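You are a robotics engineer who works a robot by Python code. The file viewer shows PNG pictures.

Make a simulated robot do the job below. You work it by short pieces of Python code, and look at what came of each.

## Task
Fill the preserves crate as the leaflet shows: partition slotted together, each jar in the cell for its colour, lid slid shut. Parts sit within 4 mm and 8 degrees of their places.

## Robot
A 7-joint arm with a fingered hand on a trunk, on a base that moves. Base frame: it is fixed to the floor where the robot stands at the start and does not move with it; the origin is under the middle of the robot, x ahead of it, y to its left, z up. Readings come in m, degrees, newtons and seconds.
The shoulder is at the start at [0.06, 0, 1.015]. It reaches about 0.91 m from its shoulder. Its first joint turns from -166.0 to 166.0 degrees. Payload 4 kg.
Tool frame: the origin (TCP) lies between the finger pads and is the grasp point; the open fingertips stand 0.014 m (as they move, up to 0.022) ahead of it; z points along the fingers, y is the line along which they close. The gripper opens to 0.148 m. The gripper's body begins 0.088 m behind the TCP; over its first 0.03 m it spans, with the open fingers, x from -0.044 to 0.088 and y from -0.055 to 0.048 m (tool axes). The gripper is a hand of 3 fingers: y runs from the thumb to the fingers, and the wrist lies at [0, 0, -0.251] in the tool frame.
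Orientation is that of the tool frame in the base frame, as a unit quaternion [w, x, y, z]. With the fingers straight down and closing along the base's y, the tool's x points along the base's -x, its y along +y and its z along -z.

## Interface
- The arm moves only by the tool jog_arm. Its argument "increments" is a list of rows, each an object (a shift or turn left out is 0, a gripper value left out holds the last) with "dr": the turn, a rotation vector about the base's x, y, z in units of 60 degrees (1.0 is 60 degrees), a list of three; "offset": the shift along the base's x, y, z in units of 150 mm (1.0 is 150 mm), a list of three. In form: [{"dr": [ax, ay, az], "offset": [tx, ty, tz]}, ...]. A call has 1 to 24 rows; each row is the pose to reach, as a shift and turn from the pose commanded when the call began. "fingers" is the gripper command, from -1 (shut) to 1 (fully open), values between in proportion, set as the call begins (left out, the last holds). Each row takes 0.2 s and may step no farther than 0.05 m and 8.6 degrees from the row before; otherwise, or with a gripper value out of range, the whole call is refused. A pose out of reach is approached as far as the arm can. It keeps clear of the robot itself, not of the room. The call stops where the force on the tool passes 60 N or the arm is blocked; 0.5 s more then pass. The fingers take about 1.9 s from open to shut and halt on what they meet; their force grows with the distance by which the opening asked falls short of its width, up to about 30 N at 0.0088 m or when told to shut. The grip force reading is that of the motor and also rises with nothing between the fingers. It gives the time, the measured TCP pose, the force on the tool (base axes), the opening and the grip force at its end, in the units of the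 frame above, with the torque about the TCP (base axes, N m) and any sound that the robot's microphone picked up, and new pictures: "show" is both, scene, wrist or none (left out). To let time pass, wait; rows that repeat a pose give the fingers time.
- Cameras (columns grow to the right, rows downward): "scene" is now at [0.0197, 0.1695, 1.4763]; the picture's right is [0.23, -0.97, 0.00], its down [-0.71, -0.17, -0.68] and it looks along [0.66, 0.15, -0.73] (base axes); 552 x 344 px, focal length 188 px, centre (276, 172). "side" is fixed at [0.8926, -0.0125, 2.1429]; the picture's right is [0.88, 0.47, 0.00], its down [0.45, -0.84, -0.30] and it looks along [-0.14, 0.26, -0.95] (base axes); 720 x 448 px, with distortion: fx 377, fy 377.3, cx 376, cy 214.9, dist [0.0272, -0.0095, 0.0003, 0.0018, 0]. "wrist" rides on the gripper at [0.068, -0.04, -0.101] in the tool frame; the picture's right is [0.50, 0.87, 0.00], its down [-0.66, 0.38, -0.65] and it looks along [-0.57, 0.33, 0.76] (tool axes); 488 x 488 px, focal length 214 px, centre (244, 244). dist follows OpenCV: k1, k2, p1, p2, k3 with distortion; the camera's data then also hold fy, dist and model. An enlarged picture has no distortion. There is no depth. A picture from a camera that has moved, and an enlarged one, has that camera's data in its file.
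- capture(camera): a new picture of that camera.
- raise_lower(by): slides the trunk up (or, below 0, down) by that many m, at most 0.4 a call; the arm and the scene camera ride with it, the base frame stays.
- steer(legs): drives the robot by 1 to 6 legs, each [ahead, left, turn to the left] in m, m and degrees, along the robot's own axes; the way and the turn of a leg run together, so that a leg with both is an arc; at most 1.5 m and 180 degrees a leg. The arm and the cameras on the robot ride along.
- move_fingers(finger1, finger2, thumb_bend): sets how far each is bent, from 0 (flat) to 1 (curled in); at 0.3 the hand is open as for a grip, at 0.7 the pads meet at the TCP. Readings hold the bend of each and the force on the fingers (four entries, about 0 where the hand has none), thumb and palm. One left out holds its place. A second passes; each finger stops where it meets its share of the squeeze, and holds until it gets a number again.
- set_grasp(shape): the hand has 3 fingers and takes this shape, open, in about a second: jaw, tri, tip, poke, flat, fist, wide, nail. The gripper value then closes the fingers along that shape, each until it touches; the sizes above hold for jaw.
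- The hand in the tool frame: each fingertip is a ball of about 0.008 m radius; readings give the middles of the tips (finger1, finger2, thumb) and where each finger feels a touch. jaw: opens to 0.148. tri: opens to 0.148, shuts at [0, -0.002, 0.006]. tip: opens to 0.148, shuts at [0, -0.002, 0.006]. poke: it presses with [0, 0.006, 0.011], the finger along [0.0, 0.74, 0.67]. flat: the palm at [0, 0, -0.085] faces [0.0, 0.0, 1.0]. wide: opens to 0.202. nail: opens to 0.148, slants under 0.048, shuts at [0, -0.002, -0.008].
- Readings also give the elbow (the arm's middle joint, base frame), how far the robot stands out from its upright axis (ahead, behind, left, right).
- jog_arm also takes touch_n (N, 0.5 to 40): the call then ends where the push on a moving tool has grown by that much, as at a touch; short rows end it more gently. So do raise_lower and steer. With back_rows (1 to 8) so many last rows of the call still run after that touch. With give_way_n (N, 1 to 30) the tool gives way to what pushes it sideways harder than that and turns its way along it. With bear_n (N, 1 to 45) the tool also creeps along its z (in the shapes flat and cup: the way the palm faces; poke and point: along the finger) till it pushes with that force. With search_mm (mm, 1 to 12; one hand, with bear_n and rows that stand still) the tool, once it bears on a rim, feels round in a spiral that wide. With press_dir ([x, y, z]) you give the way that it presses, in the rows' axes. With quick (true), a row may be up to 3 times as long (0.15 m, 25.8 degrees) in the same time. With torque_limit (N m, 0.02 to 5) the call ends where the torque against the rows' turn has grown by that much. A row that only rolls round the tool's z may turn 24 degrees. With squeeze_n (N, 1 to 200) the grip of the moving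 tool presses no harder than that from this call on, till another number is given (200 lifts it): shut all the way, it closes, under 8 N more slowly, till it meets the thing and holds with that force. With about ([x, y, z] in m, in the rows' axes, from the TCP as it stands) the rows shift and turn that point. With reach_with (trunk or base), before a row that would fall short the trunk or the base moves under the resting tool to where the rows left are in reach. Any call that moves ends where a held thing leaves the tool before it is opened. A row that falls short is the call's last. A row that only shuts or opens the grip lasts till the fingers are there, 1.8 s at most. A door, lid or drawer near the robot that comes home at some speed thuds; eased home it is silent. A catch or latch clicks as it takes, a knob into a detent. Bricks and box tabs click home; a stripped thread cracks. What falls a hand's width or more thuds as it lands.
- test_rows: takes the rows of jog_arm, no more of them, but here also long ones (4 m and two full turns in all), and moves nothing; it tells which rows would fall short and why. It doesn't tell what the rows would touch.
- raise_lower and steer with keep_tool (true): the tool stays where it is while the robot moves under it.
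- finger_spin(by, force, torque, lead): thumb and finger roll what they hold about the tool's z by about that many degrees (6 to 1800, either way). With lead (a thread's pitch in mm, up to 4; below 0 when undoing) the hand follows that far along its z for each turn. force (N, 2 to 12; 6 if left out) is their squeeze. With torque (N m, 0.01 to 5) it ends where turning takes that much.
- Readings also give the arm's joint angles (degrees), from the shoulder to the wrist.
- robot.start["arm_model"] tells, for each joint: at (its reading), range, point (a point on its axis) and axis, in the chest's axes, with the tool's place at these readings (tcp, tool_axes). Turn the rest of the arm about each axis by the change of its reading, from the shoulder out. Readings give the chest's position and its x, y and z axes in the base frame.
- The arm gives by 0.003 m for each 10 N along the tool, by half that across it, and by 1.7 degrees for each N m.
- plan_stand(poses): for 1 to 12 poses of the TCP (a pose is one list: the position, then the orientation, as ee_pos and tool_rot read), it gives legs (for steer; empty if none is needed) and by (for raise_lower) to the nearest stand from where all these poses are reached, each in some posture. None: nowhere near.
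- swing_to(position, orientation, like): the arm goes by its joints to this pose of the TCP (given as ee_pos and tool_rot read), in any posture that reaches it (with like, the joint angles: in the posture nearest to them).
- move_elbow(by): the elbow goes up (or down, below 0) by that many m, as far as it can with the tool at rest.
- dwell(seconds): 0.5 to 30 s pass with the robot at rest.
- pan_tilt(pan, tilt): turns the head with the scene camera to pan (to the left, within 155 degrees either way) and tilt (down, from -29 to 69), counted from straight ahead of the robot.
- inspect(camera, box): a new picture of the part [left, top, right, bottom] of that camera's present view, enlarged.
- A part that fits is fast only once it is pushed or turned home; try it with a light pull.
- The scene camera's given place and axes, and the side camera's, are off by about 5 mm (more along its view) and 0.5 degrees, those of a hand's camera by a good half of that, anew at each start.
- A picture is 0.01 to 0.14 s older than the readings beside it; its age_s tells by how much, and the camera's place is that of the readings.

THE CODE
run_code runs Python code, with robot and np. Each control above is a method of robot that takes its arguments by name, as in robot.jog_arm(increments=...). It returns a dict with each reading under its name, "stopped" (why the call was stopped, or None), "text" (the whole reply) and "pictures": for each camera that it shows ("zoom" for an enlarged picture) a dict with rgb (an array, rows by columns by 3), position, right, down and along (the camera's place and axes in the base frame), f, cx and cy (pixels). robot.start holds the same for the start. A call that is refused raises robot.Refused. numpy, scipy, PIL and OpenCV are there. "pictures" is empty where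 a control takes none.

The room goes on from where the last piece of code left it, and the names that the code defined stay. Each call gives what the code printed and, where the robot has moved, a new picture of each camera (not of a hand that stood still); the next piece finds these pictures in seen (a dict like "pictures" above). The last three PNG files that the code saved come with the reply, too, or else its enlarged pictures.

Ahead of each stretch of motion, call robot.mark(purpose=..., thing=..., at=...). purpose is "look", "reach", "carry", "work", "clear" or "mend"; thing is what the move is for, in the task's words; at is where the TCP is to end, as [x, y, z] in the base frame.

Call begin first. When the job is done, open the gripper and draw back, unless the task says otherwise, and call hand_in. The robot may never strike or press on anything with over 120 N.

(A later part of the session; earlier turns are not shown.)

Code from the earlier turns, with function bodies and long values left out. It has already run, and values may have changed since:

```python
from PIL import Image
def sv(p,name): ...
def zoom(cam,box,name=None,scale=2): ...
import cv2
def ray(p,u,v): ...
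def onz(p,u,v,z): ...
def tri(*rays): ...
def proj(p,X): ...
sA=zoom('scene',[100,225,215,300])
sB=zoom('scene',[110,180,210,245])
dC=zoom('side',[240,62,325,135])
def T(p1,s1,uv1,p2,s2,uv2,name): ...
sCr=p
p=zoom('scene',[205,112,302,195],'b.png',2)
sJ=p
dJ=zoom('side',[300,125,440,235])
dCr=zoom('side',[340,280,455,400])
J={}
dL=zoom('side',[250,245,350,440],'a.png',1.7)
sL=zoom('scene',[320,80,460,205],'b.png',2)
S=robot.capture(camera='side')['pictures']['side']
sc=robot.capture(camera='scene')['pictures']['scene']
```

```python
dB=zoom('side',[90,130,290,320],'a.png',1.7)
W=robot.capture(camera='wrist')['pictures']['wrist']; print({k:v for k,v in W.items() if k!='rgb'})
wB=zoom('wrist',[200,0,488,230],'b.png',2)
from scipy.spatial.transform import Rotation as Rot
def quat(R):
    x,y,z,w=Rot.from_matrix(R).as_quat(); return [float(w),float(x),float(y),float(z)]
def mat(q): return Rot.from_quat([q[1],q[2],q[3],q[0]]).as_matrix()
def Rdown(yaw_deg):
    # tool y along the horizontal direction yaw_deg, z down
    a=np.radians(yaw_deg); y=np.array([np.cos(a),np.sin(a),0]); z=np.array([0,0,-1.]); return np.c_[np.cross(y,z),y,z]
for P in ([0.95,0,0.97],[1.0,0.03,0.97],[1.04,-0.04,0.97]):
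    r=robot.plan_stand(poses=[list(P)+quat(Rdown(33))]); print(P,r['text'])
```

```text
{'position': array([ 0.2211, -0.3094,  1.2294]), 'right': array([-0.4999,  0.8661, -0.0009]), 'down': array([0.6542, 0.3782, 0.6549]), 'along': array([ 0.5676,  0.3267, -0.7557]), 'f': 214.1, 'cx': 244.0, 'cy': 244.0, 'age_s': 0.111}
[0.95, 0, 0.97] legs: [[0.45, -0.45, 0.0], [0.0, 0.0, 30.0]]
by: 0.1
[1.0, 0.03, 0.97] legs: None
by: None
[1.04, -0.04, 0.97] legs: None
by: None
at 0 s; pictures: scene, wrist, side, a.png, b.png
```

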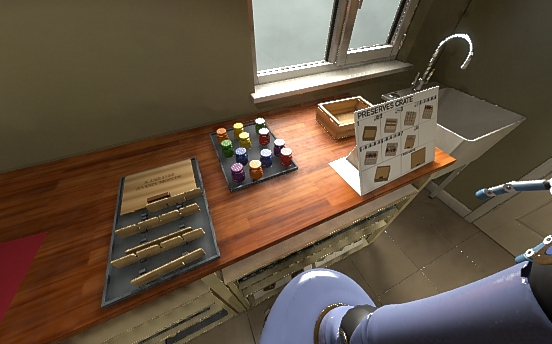

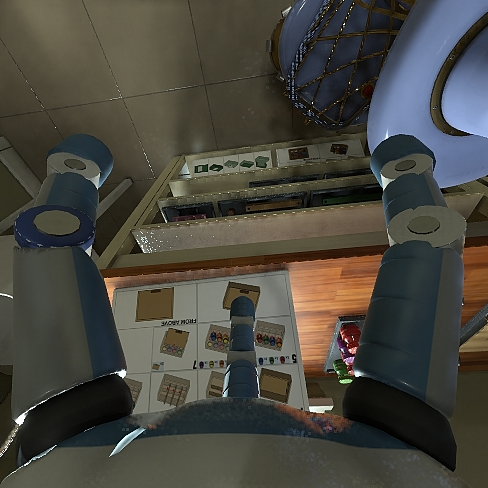

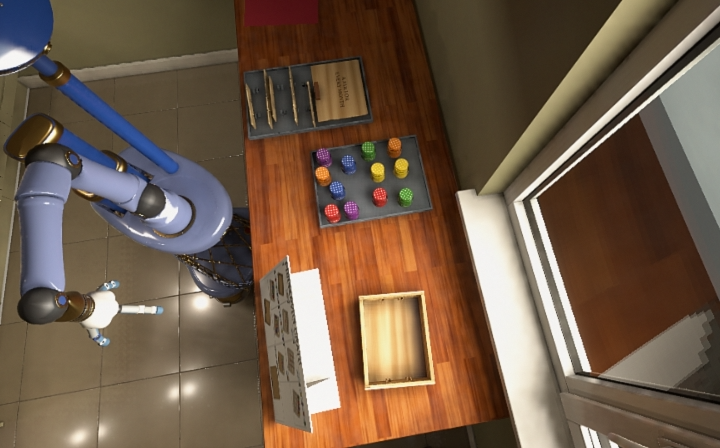

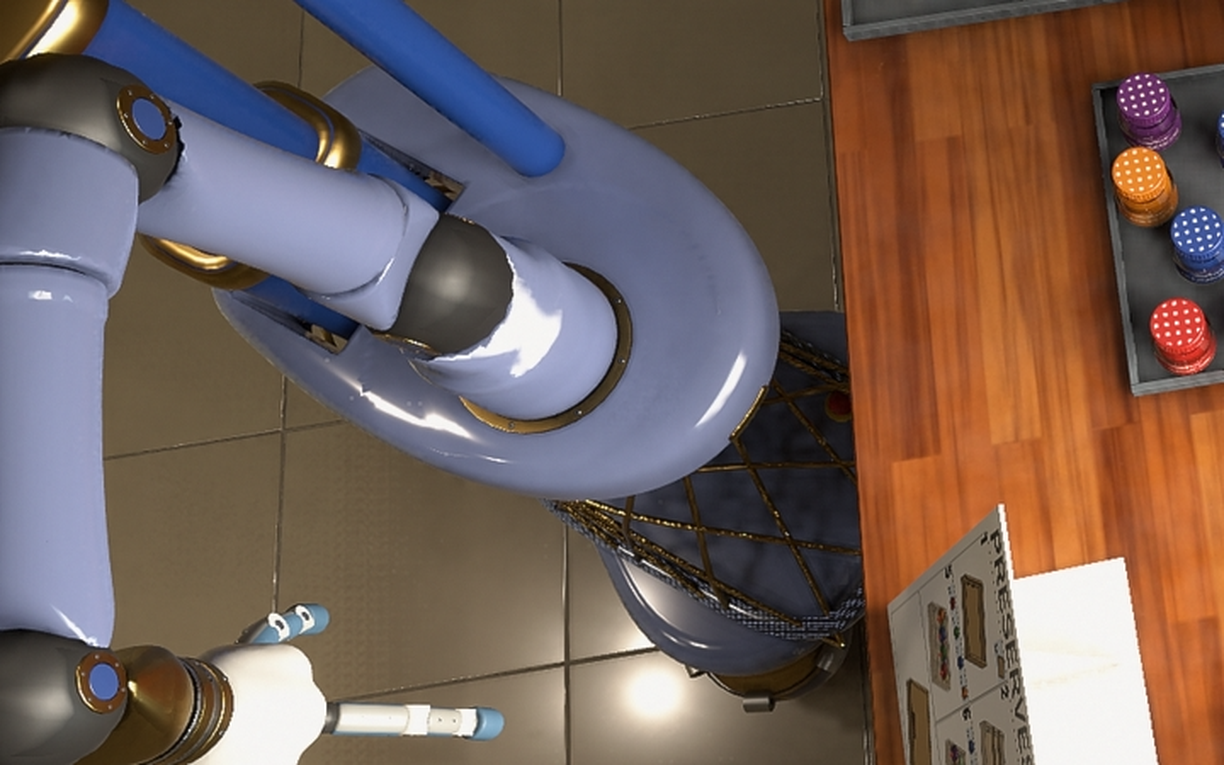

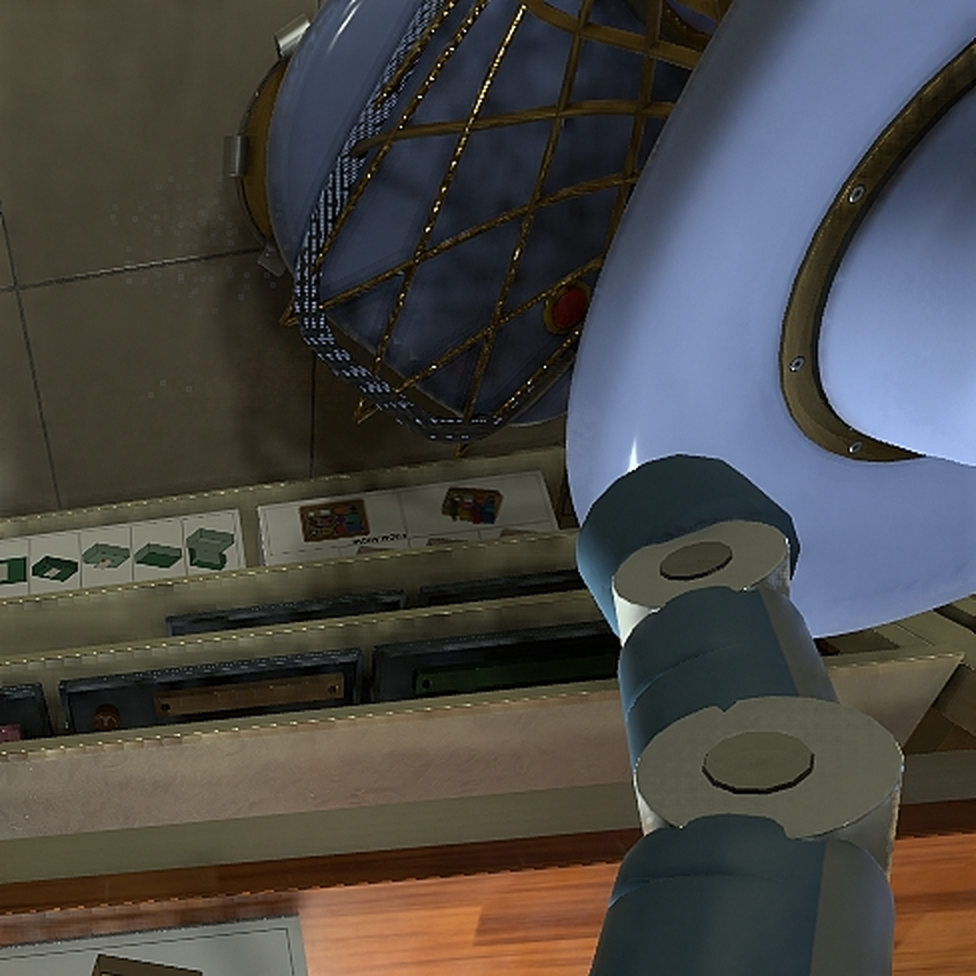

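```python
n_=np.array([0.7946,0.607,0]); s_=np.array([0.607,-0.7946,0])
def ds(P): return np.array([np.dot(P,n_),np.dot(P,s_),P[2]])
x=T(wB,2,(567,308),dB,1.7,(838,405),'red button'); print(ds(x))
x=T(wB,2,(233,156),dB,1.7,(759,704),'roller'); print(ds(x))
x=T(wB,2,(268,262),dB,1.7,(828,655),'roller2'); print(ds(x))
for z in (0.1,0.15,0.2,0.25):
    print(z,[ds(onz(wB,u/2,v/2,z)) for u,v in [(465,440),(540,428),(360,400),(300,320)]])
print('cupboard bottom',[ds(onz(wB,u/2,v/2,z)) for u,v in [(0,518),(560,445)] for z in (0,0.1)])
print('counter edge',[ds(onz(wB,u/2,v/2,0.906)) for u,v in [(0,912),(600,850)]])
print('chest', [ds(onz(dB,u/1.7,v/1.7,0.8)) for u,v in [(779,320),(740,430),(600,498),(700,170)]])
print('floor line',[ds(onz(dB,u/1.7,v/1.7,z)) for u,v in [(820,20),(835,300)] for z in (0,0.86)])
for dx,dy in [(0,0)]:
  for d in (0.70,0.74,0.76,0.78,0.80):
    for s in (0.5,0.65):
        P=d*n_+s*s_+[0,0,0.97]
        r=robot.plan_stand(poses=[list(P)+quat(Rdown(33))]); print(d,s,r['text'].replace('\n',' '))
```

```text
red button [0.0793 0.1152 0.287 ] [0.0036 0.0036]
[ 0.1329 -0.0434  0.287 ]
roller [ 0.1473 -0.2517  0.1357] [0.0049 0.0049]
[-0.0357  0.2894  0.1357]
roller2 [ 0.2009 -0.1613  0.1565] [0.0006 0.0006]
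[0.0617 0.2501 0.1565]
0.1 [array([ 0.3003, -0.0268,  0.1   ]), array([ 0.2982, -0.1281,  0.1   ]), array([0.2312, 0.1228, 0.1   ]), array([0.1299, 0.2045, 0.1   ])]
0.15 [array([ 0.2865, -0.0088,  0.15  ]), array([ 0.2844, -0.1056,  0.15  ]), array([0.2204, 0.1342, 0.15  ]), array([0.1236, 0.2123, 0.15  ])]
0.2 [array([0.2727, 0.0092, 0.2   ]), array([ 0.2707, -0.0832,  0.2   ]), array([0.2097, 0.1456, 0.2   ]), array([0.1174, 0.22  , 0.2   ])]
0.25 [array([0.2588, 0.0272, 0.25  ]), array([ 0.257 , -0.0607,  0.25  ]), array([0.1989, 0.1569, 0.25  ]), array([0.1111, 0.2278, 0.25  ])]
cupboard bottom [array([0.3492, 0.6745, 0.    ]), array([0.3198, 0.6506, 0.1   ]), array([ 0.3539, -0.2088,  0.    ]), array([ 0.3241, -0.1609,  0.1   ])]
counter edge [array([0.3267, 0.5231, 0.906 ]), array([0.3191, 0.1478, 0.906 ])]
chest [array([0.242 , 0.0332, 0.8   ]), array([0.202, 0.133, 0.8  ]), array([0.0757, 0.176 , 0.8   ]), array([ 0.1747, -0.1307,  0.8   ])]
floor line [array([ 0.0563, -0.7655,  0.    ]), array([ 0.3153, -0.2369,  0.86  ]), array([ 0.0518, -0.2938,  0.    ]), array([0.3126, 0.0455, 0.86  ])]
0.7 0.5 legs: [[0.3, -0.225, 0.0], [0.0, 0.0, 30.0]] by: 0.1
0.7 0.65 legs: [[0.45, -0.45, 0.0], [0.0, 0.0, 30.0]] by: 0.1
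0.74 0.5 legs: [[0.3, -0.225, 0.0], [0.0, 0.0, 30.0]] by: 0.1
0.74 0.65 legs: [[0.45, -0.45, 0.0], [0.0, 0.0, 30.0]] by: 0.1
0.76 0.5 legs: [[0.3, -0.225, 0.0], [0.0, 0.0, 30.0]] by: 0.1
0.76 0.65 legs: [[0.45, -0.45, 0.0], [0.0, 0.0, 30.0]] by: 0.1
0.78 0.5 legs: None by: None
0.78 0.65 legs: None by: None
0.8 0.5 legs: None by: None
0.8 0.65 legs: None by: None
at 0 s; pictures: scene, wrist, side
```

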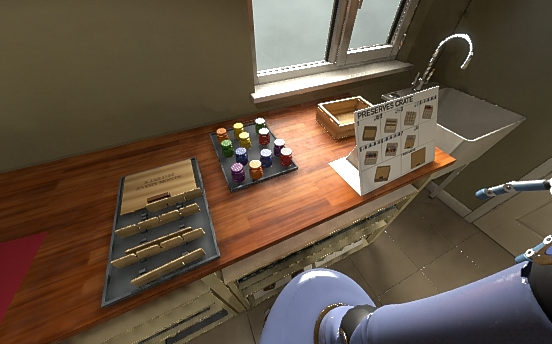

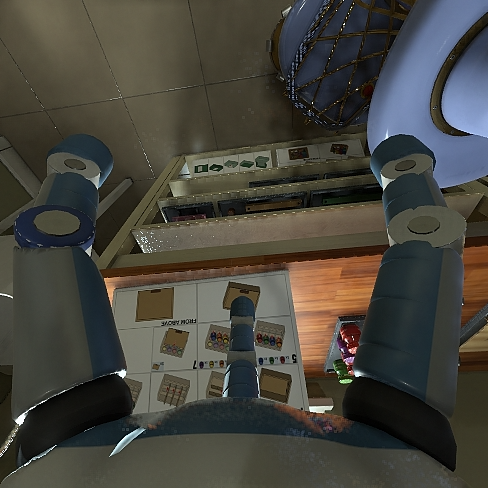

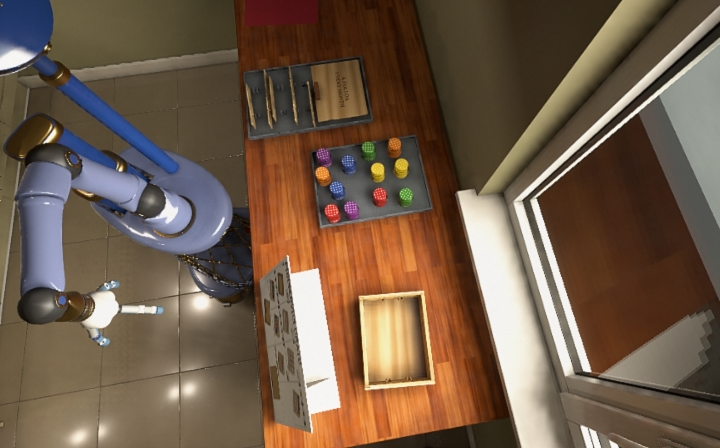

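```python
AM=robot.start['arm_model']
q0=np.array(AM['at']); AP=np.array(AM['point']); AX=np.array(AM['axis']); AX/=np.linalg.norm(AX,axis=1)[:,None]; QR=np.array(AM['range'])
def fk(q):
    R=np.eye(3);t=np.zeros(3);pts=[]
    for i in range(7):
        pts.append(R@AP[i]+t)
        Ri=Rot.from_rotvec(AX[i]*np.radians(q[i]-q0[i])).as_matrix()
        t=t+R@(AP[i]-Ri@AP[i]); R=R@Ri
    return R@np.array(AM['tcp'])+t, R@np.array(AM['tool_axes']).T, np.array(pts)
for e in (2,10,20,30,40,60,92.87):
    q=q0.copy();q[3]=e;p,R,pts=fk(q);print(e,np.linalg.norm(pts[5]-pts[1]),np.linalg.norm(pts[3]-pts[1]),np.linalg.norm(pts[5]-pts[3]))
def W_(d,s,z): return d*n_+s*s_+np.array([0,0,z])
print('crate',ds([0.9495,0,1.0]))
for k,v in J.items(): print(k,ds(v))
for k,a,b in [('S1',(0.0532,0.5377),(0.1644,0.4115)),('L1',(0.0784,0.6216),(0.2179,0.4409)),('S2',(0.1107,0.6055),(0.2138,0.4726)),('L2',(0.153,0.6777),(0.2922,0.4976)),('S3',(0.2503,0.6526),(0.3537,0.5204))]:
    print(k,ds(list(a)+[0]),ds(list(b)+[0]))
p=zoom('side',[362,288,422,310],'a.png',1.5)
p=zoom('side',[368,370,434,394],'b.png',1.5)
p=zoom('side',[80,275,170,352],'c.png',1.5)
```

```text
2 0.6612212402740568 0.33858278160591687 0.32549086008673117
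10 0.6638992287671129 0.33858278160591687 0.32549086008673117
20 0.6627000111880853 0.33858278160591687 0.32549086008673117
30 0.6564592267659657 0.33858278160591687 0.3254908600867312
40 0.6452244289573498 0.33858278160591687 0.32549086008673117
60 0.608152660658125 0.33858278160591687 0.32549086008673117
92.87 0.5078731140747658 0.33858278160591687 0.32549086008673117
crate [0.7545 0.5763 1.    ]
purpleA [ 0.6168 -0.0534  0.9792]
orangeA [0.6056 0.0144 0.9793]
blueA [ 0.6977 -0.0139  0.9799]
blueB [0.6471 0.075  0.9789]
redA [0.621  0.1526 0.9808]
purpleB [0.6839 0.1521 0.9802]
greenA [ 0.773  -0.0535  0.9799]
orangeB [ 0.8652 -0.0526  0.9796]
yellowA [0.7929 0.0305 0.9797]
yellowB [0.8745 0.0285 0.9805]
redB [0.7853 0.1212 0.9803]
greenB [0.8699 0.1359 0.9807]
S1 [ 0.3687 -0.395   0.    ] [ 0.3804 -0.2272  0.    ]
L1 [ 0.4396 -0.4463  0.    ] [ 0.4408 -0.2181  0.    ]
S2 [ 0.4555 -0.4139  0.    ] [ 0.4568 -0.2458  0.    ]
L2 [ 0.5329 -0.4456  0.    ] [ 0.5342 -0.218   0.    ]
S3 [ 0.595  -0.3666  0.    ] [ 0.5969 -0.1988  0.    ]
at 0 s; pictures: a.png, b.png, c.png
```

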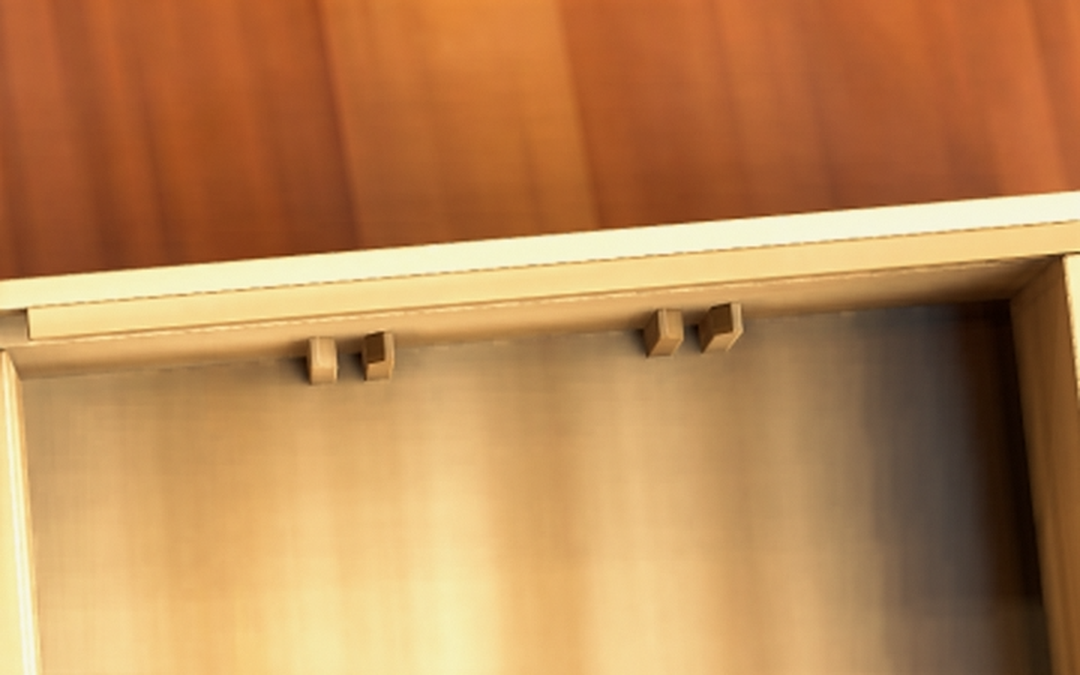

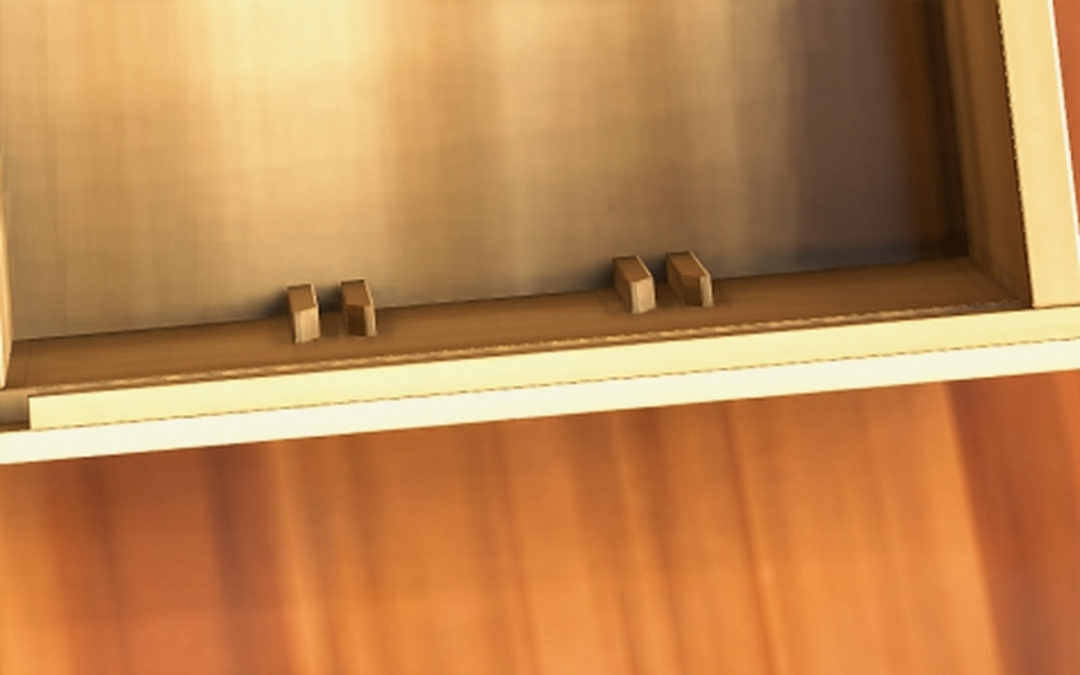

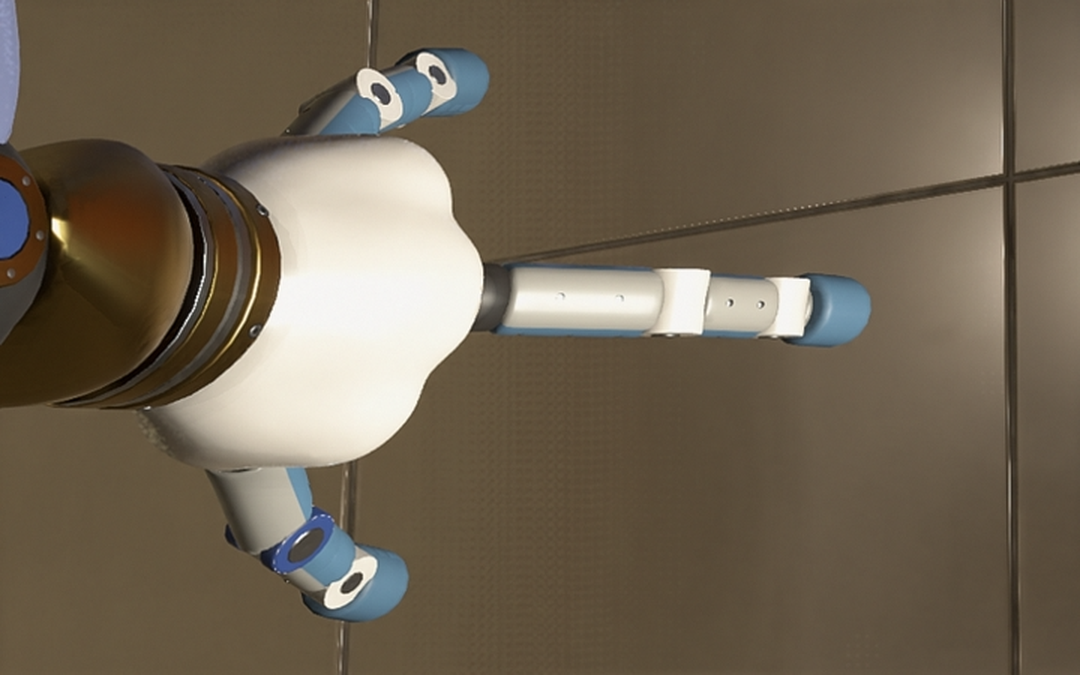

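```python
from scipy.spatial.transform import Slerp
HEAD=np.degrees(np.arctan2(n_[1],n_[0]))
G={'last':robot.start,'cmd':None}
def upd(r,cmd=None):
    G['last']=r
    G['cmd']=cmd if (cmd is not None and not r['stopped']) else (np.array(r['ee_pos'],float),mat(r['tool_rot']))
    return r
upd(robot.start)
def pose(r=None):
    r=r or G['last']; return np.array(r['ee_pos'],float),mat(r['tool_rot'])
def brief(r):
    p,R=pose(r)
    print('t',r['time'],'stop',r['stopped'],'| p',p,'ds',ds(p),'yaw %.2f'%np.degrees(np.arctan2(R[1,1],R[0,1])),'zax',R[:,2],'| F',r['force'],'T',r['wrist_torque'],'gap',r['finger_gap'],'grip',r['grip_force'],'\n   q',r['joint angles'],'elbow ds',ds(r['elbow']),'base',r['robot x, y, heading'],'chestz',r['chest position'][2])
def mkpath(way,v=0.045,w=8.0,blend=0.04,acc=0.018,v_end=None,start=None):
    """way: list of (p,R); returns row poses on a corner-rounded, eased path"""
    p0,R0=start or G['cmd']; P=[np.array(p0)]+[np.array(p,float) for p,_ in way]; Rs=[R0]+[R for _,R in way]
    seg=[max(np.linalg.norm(P[i+1]-P[i]),Rot.from_matrix(Rs[i+1]@Rs[i].T).magnitude()*180/np.pi*v/w,1e-6) for i in range(len(P)-1)]
    c=np.r_[0,np.cumsum(seg)]; sl=Slerp(c,Rot.from_matrix(np.array(Rs)))
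    N=600; u=np.linspace(0,c[-1],N); X=np.array([np.interp(u,c,np.array(P)[:,k]) for k in range(3)]).T
    for i in range(1,len(P)-1):
        b=min(blend,seg[i-1]*0.5,seg[i]*0.5)
        A=P[i]+(P[i-1]-P[i])*b/seg[i-1]; B=P[i]+(P[i+1]-P[i])*b/seg[i]
        m=(u>c[i]-b)&(u<c[i]+b); t=((u[m]-c[i]+b)/(2*b))[:,None]
        X[m]=(1-t)**2*A+2*t*(1-t)*P[i]+t**2*B
    L=c[-1]; e=v_end or acc
    for n in range(1,400):
        st=np.array([min(v,acc*(k+1),e*(n-k)) for k in range(n)])
        if st.sum()>=L-1e-9: break
    us=np.minimum(np.cumsum(st)*L/st.sum(),L)
    return [(np.array([np.interp(x,u,X[:,k]) for k in range(3)]),sl(x).as_matrix()) for x in us]
def torows(poses,base):
    return [{'offset':[float(x) for x in (p-base[0])/0.15],'dr':[float(x) for x in Rot.from_matrix(R@base[1].T).as_rotvec()/np.radians(60)]} for p,R in poses]
def run(poses,quiet=False,**kw):
    for i in range(0,len(poses),24):
        ch=poses[i:i+24]
        r=robot.jog_arm(increments=torows(ch,G['cmd']),**kw); upd(r,ch[-1])
        if r['stopped']: break
    if not quiet: brief(r)
    return r
def go(way,v=0.045,w=8.0,blend=0.04,acc=0.018,v_end=None,**kw): return run(mkpath(way,v,w,blend,acc,v_end),**kw)
def test(way,**k):
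    ps=mkpath(way,**k); 
    if len(ps)>24: ps=[ps[int(round(i))] for i in np.linspace(0,len(ps)-1,24)]
    r=robot.test_rows(increments=torows(ps,G['cmd'])); print(len(ps),r['text']); return r
def fing(gap): return float(np.clip(2*gap/0.148-1,-1,1))
def basepose():
    r=G['last']; c=np.array(r['chest position']); a=np.array(r['chest axes'])
    return np.array(r['robot x, y, heading'][:2]),r['robot x, y, heading'][2]
def drive(d,s,head=HEAD,**kw):
    xy,h=basepose(); D=W_(d,s,0)[:2]-xy; th=np.radians(head-h); hr=np.radians(h)
    loc=np.array([[np.cos(hr),np.sin(hr)],[-np.sin(hr),np.cos(hr)]])@D
    if abs(th)>1e-4:
        V=np.array([[np.sin(th),-(1-np.cos(th))],[1-np.cos(th),np.sin(th)]])/th; loc=np.linalg.solve(V,loc)
    r=robot.steer(legs=[[float(loc[0]),float(loc[1]),float(np.degrees(th))]],**kw); upd(r); brief(r)
    print('   base ds',ds(list(r['robot x, y, heading'][:2])+[0]),'chest ds',ds(r['chest position'])); return r
def mark(purpose,thing,at): robot.mark(purpose=purpose,thing=thing,at=[float(x) for x in at])
L2c=W_(0.5335,-0.332,1.03)
mark('reach','long partition strip',L2c)
r=upd(robot.raise_lower(by=0.14)); brief(r)
r=drive(0.07,0.10); print(r['text'])
test([(L2c+[0,0,0.06],Rdown(HEAD)),(L2c,Rdown(HEAD))])
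```

```text
t 2.2 stop None | p [ 0.2896 -0.2713  1.2667] ds [0.0654 0.3914 1.2667] yaw 90.00 zax [ 0.  0. -1.] | F [0.6, -0.2, -0.1] T [0.02, -0.04, 0.01] gap 0.1478 grip 0.1 
   q [-15.4, -2.5, -62.9, 92.9, -2.2, 88.2, -137.4] elbow ds [0.042  0.0635 1.4911] base [0.0004, 0.003, 0.1] chestz 1.1543
t 4.6 stop None | p [ 0.511  -0.0733  1.2674] ds [0.3615 0.3684 1.2674] yaw 127.70 zax [-0.0019 -0.0006 -1.    ] | F [-0.1, 0.6, -0.2] T [-0.01, -0.01, 0.0] gap 0.1478 grip 0.1 
   q [-15.4, -2.5, -62.9, 92.8, -2.2, 88.3, -137.4] elbow ds [0.1396 0.1335 1.4916] base [0.1189, -0.0376, 37.9] chestz 1.1547
   base ds [0.0717 0.102  0.    ] chest ds [0.0687 0.0999 1.1547]
time: 4.6
ee_pos: [0.511, -0.0733, 1.2674]
tool_rot: [-0.001, -0.323, 0.946, 0.0]
force: [-0.1, 0.6, -0.2]
wrist_torque: [-0.01, -0.01, 0.0]
finger_gap: 0.1478
grip_force: 0.1
shape: jaw
bend: [0.3, 0.3, 0.3]
finger forces: [0.0, 0.0, 0.0, 0.1, 0.0, 0.1]
fingertips: [[0.0712, 0.0409, 0.0062], [-0.0711, 0.0408, 0.0061], [-0.0002, -0.082, 0.0055]]
joint angles: [-15.4, -2.5, -62.9, 92.8, -2.2, 88.3, -137.4]
elbow: [0.192, -0.0213, 1.4916]
trunk travel left (down, up): [-0.59, 0.0]
robot x, y, heading: [0.1189, -0.0376, 37.9]
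stands out: [0.372, 0.331, 0.339, 0.361]
chest position: [0.1152, -0.0377, 1.1547]
chest axes: [[0.7898, 0.6133, -0.0001], [-0.6133, 0.7898, 0.0001], [0.0001, 0.0, 1.0]]
head pan, tilt: [13.1, 47.2]
20 every row is in reach
fingertips at the last pose, as now bent (base frame): [[0.211, 0.668, 1.024], [0.297, 0.555, 1.024], [0.156, 0.536, 1.024]]
at 5 s; pictures: scene, wrist, side
```

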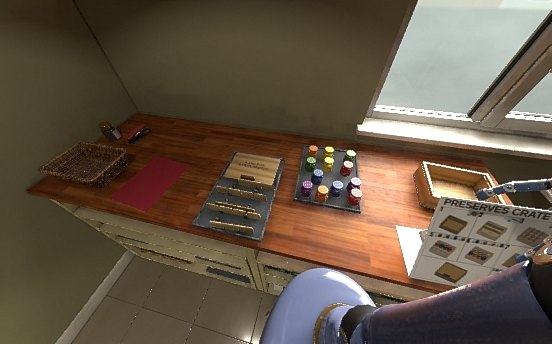

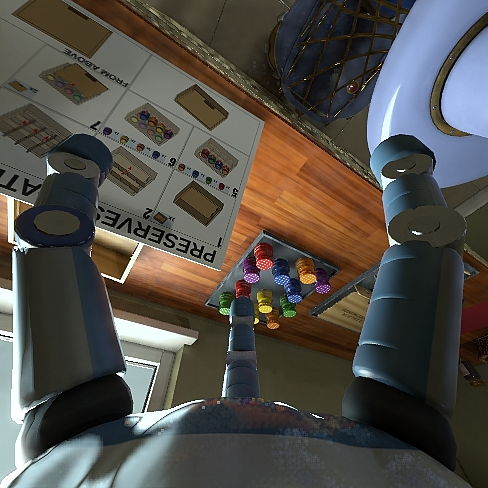

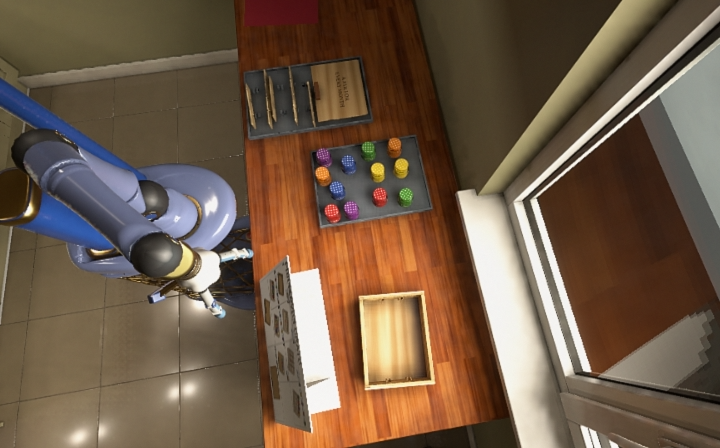

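```python
w1L=zoom('wrist',[90,95,250,255]); Image.fromarray(w1L['rgb'][::-1,::-1]).resize((976,976),Image.LANCZOS).save('a.png')
w1J=zoom('wrist',[200,220,345,345],'b.png',2)
s1J=zoom('scene',[285,138,370,218],'c.png',2)
w1J['ee']=pose(); w1L['ee']=pose()
```

```text
at 5 s; pictures: a.png, b.png, c.png
```

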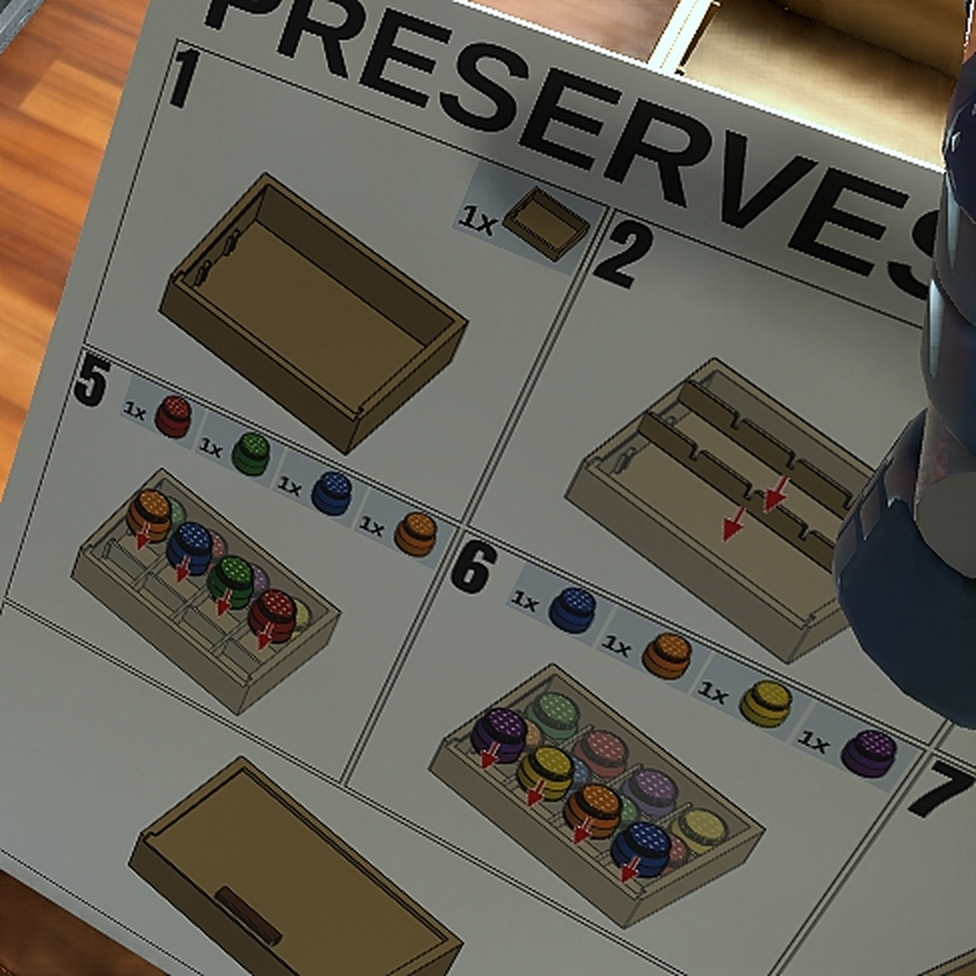

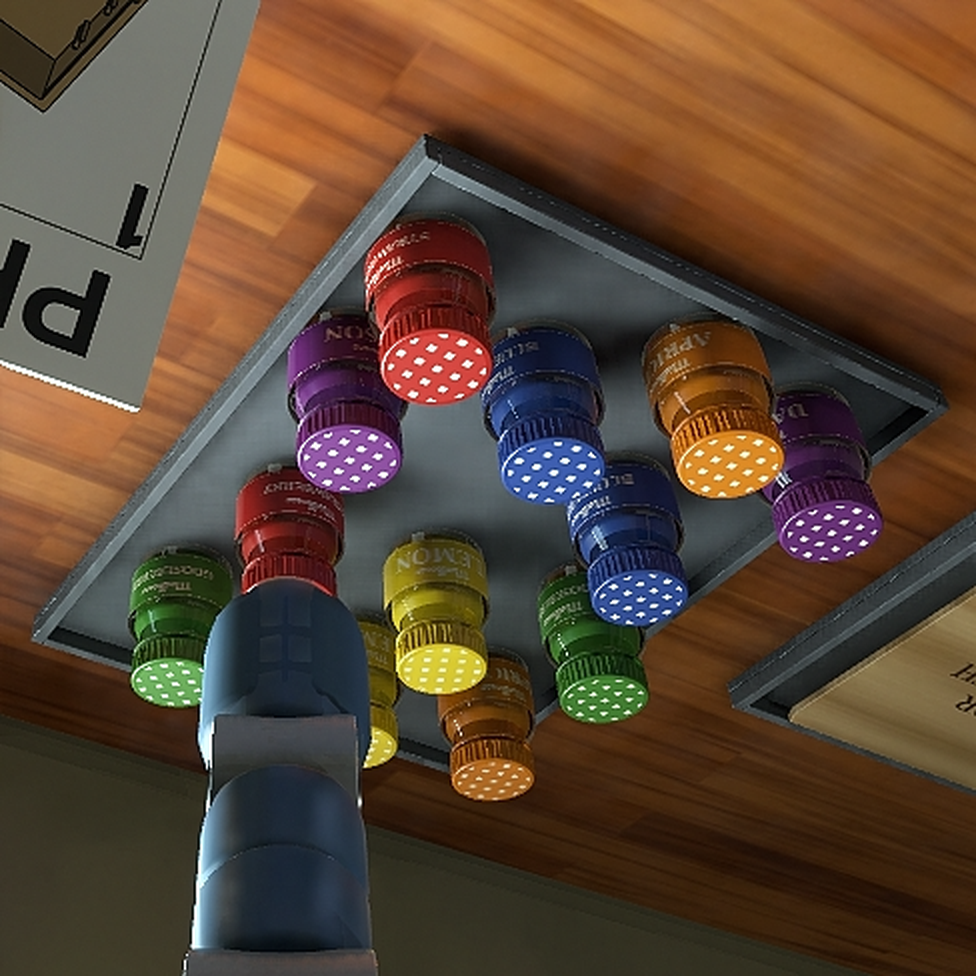

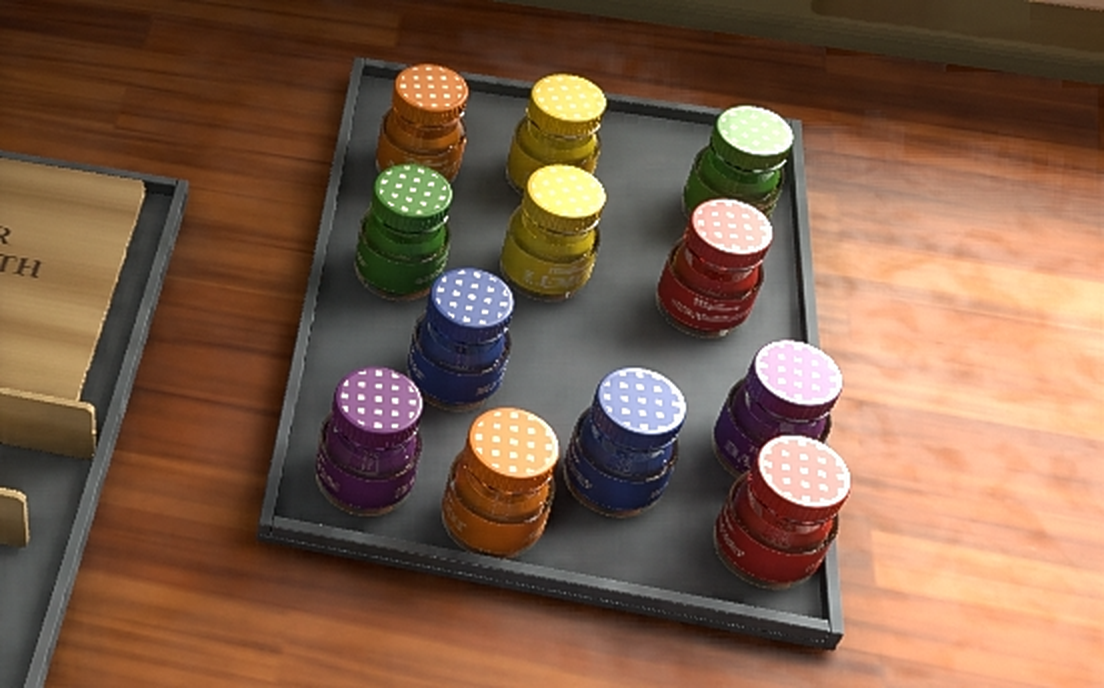

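```python
L2c=W_(0.5335,-0.332,1.01)
mark('reach','long partition strip',L2c)
r=go([(L2c+[0,0,0.10],Rdown(HEAD)),(L2c,Rdown(HEAD))],blend=0.08,fingers=fing(0.03)); print(r['text'])
```

```text
t 9.2 stop None | p [0.2206 0.5844 1.0082] ds [ 0.53   -0.3305  1.0082] yaw 37.43 zax [ 0.0018 -0.0009 -1.    ] | F [-0.3, -0.1, -0.7] T [0.03, -0.03, 0.02] gap 0.0293 grip 0.2 
   q [-48.4, 48.3, -3.4, 64.6, 2.6, 67.2, 45.4] elbow ds [ 0.3098 -0.1037  1.3499] base [0.1187, -0.0376, 37.9] chestz 1.1544
time: 9.2
ee_pos: [0.2206, 0.5844, 1.0082]
tool_rot: [0.001, 0.443, 0.897, 0.0]
force: [-0.3, -0.1, -0.7]
wrist_torque: [0.03, -0.03, 0.02]
finger_gap: 0.0293
grip_force: 0.2
shape: jaw
bend: [0.62, 0.62, 0.63]
finger forces: [0.1, 0.0, 0.0, 0.0, 0.0, 0.0]
fingertips: [[0.019, 0.0126, 0.0064], [-0.0192, 0.0118, 0.0059], [0.0001, -0.0229, 0.0064]]
joint angles: [-48.4, 48.3, -3.4, 64.6, 2.6, 67.2, 45.4]
elbow: [0.1833, 0.2705, 1.3499]
joints allow a turn about the tool's z of: [140.0, -240.0]
trunk travel left (down, up): [-0.59, 0.0]
robot x, y, heading: [0.1187, -0.0376, 37.9]
stands out: [0.517, 0.331, 0.522, 0.307]
chest position: [0.1148, -0.0376, 1.1544]
chest axes: [[0.7902, 0.6128, 0.0], [-0.6128, 0.7902, -0.0002], [-0.0001, 0.0001, 1.0]]
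head pan, tilt: [13.1, 47.2]
at 9 s; pictures: scene, wrist, side
```

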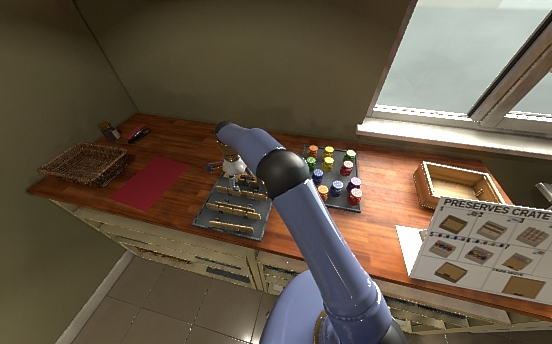

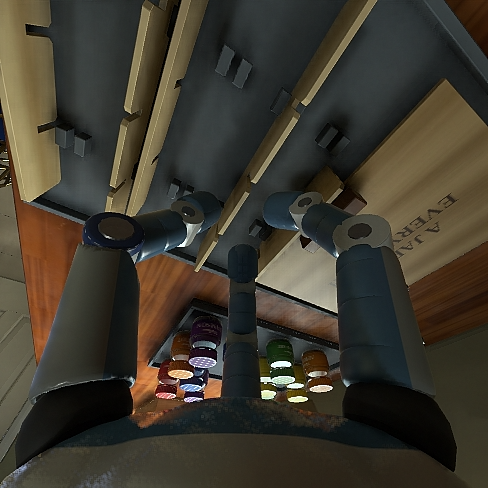

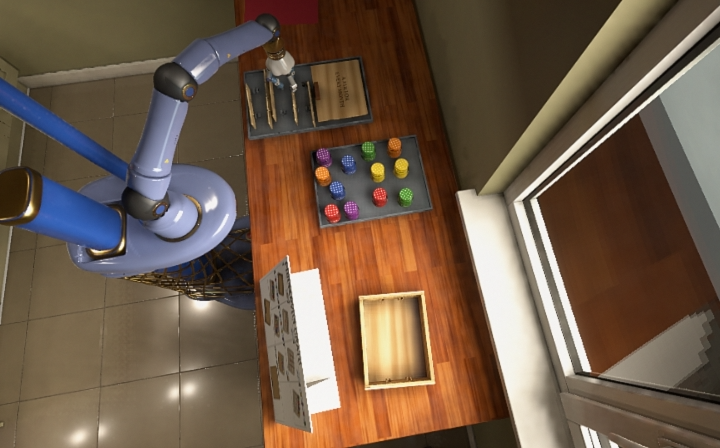

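```python
w2a=zoom('wrist',[160,150,320,310],'a.png',2)
d2a=zoom('side',[245,30,325,130],'b.png',1.7)
s2a=zoom('scene',[195,140,275,210],'c.png',2)
w2b=zoom('wrist',[0,0,244,244]); w2c=zoom('wrist',[200,0,444,244]); w2J=zoom('wrist',[145,295,345,410]); w2full=robot.capture(camera='wrist')['pictures']['wrist']
EE2=pose(); TIP2=np.array(G['last']['fingertips'])
print({k:v for k,v in w2a.items() if k!='rgb'})
p,R=EE2
for k in ('right','down','along'): print(k,R.T@w2a[k])
print(R.T@(w2a['position']-p))
for t in TIP2: print(proj(w2a,p+R@t)*2, proj(d2a,p+R@t)*1.7, proj(s2a,p+R@t)*2)
```

```text
{'position': array([0.1469, 0.6141, 1.1095]), 'right': array([0.3825, 0.9239, 0.0006]), 'down': array([ 0.6982, -0.2894,  0.6548]), 'along': array([ 0.6051, -0.25  , -0.7558]), 'f': 653.0, 'cx': 256.2, 'cy': 286.7, 'age_s': 0.108}
right [ 0.5011  0.8653 -0.0007]
down [-0.6554  0.3791 -0.6533]
along [-0.565   0.3279  0.7571]
[ 0.0682 -0.0404 -0.1015]
[729.7763 386.6499] [661.3958 366.1067] [570.6475 415.3161]
[523.662  634.5882] [667.3428 435.1872] [653.6033 431.9039]
[314.4156 374.1104] [588.4032 410.9691] [581.6689 487.2213]
at 9 s; pictures: a.png, b.png, c.png
```

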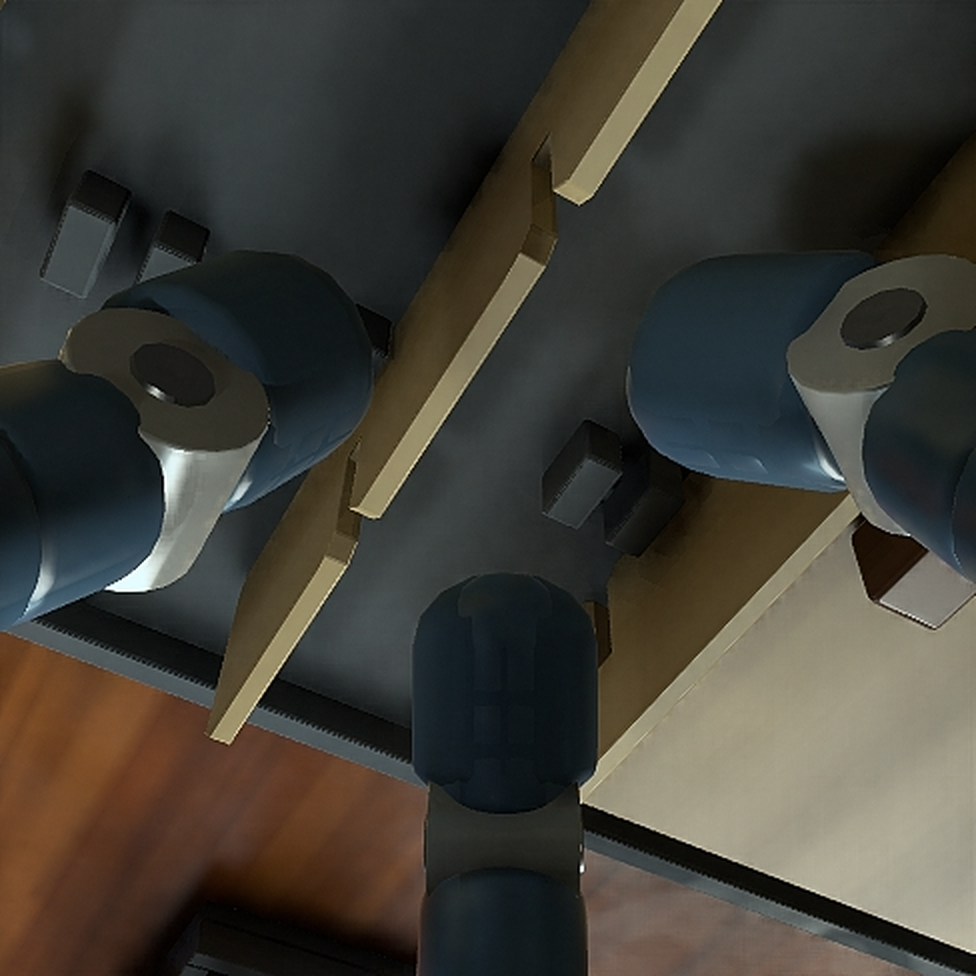

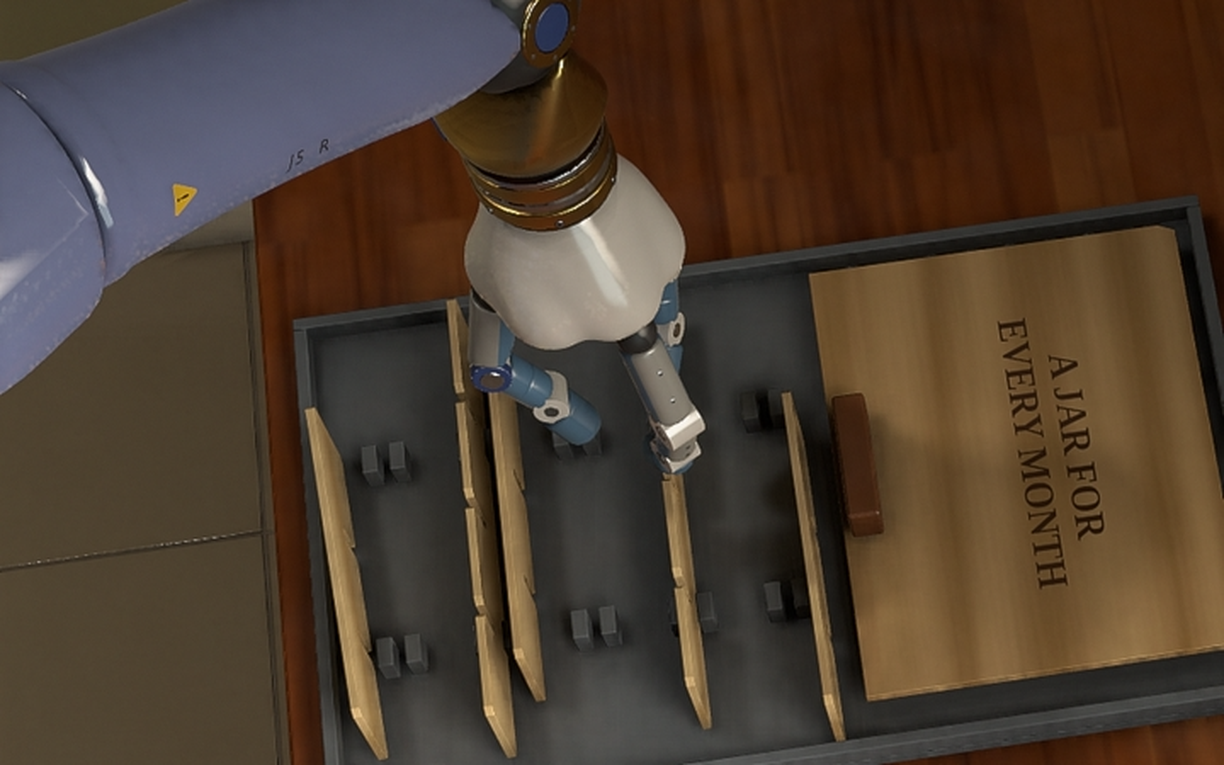

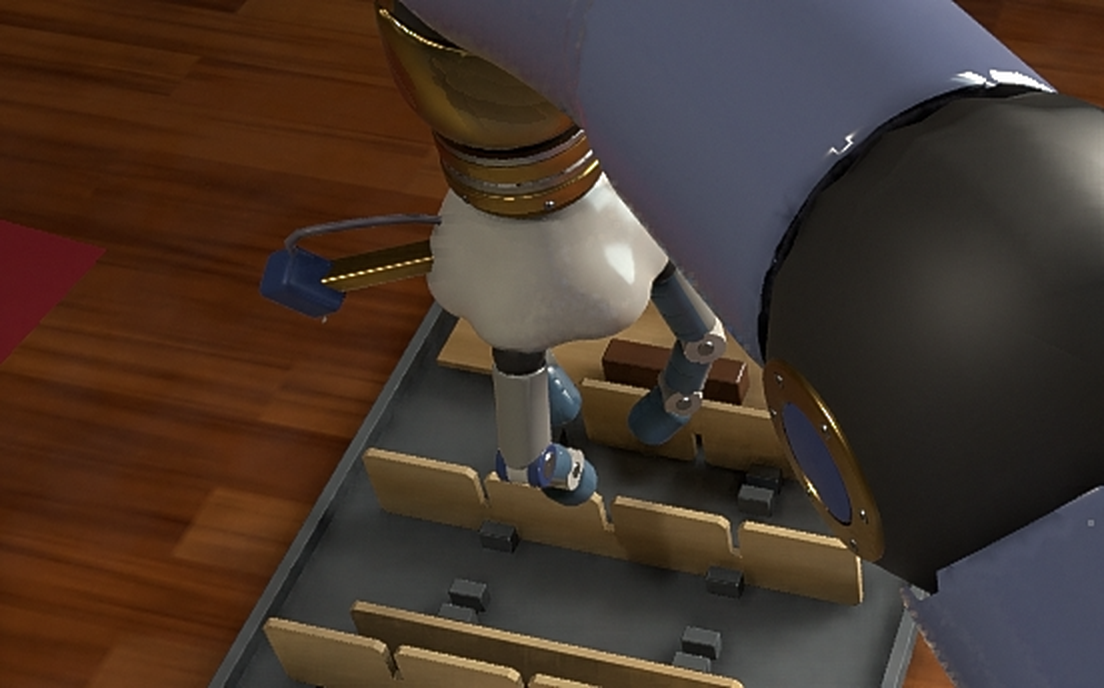

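```python
def show(p,name,scale=2):
    im=Image.fromarray(np.asarray(p['rgb']).astype(np.uint8)); im.resize((int(im.width*scale),int(im.height*scale)),Image.LANCZOS).save(name)
show(w2b,'a.png'); show(w2c,'b.png'); show(w2J,'c.png')
```

```text
at 9 s; pictures: a.png, b.png, c.png
```

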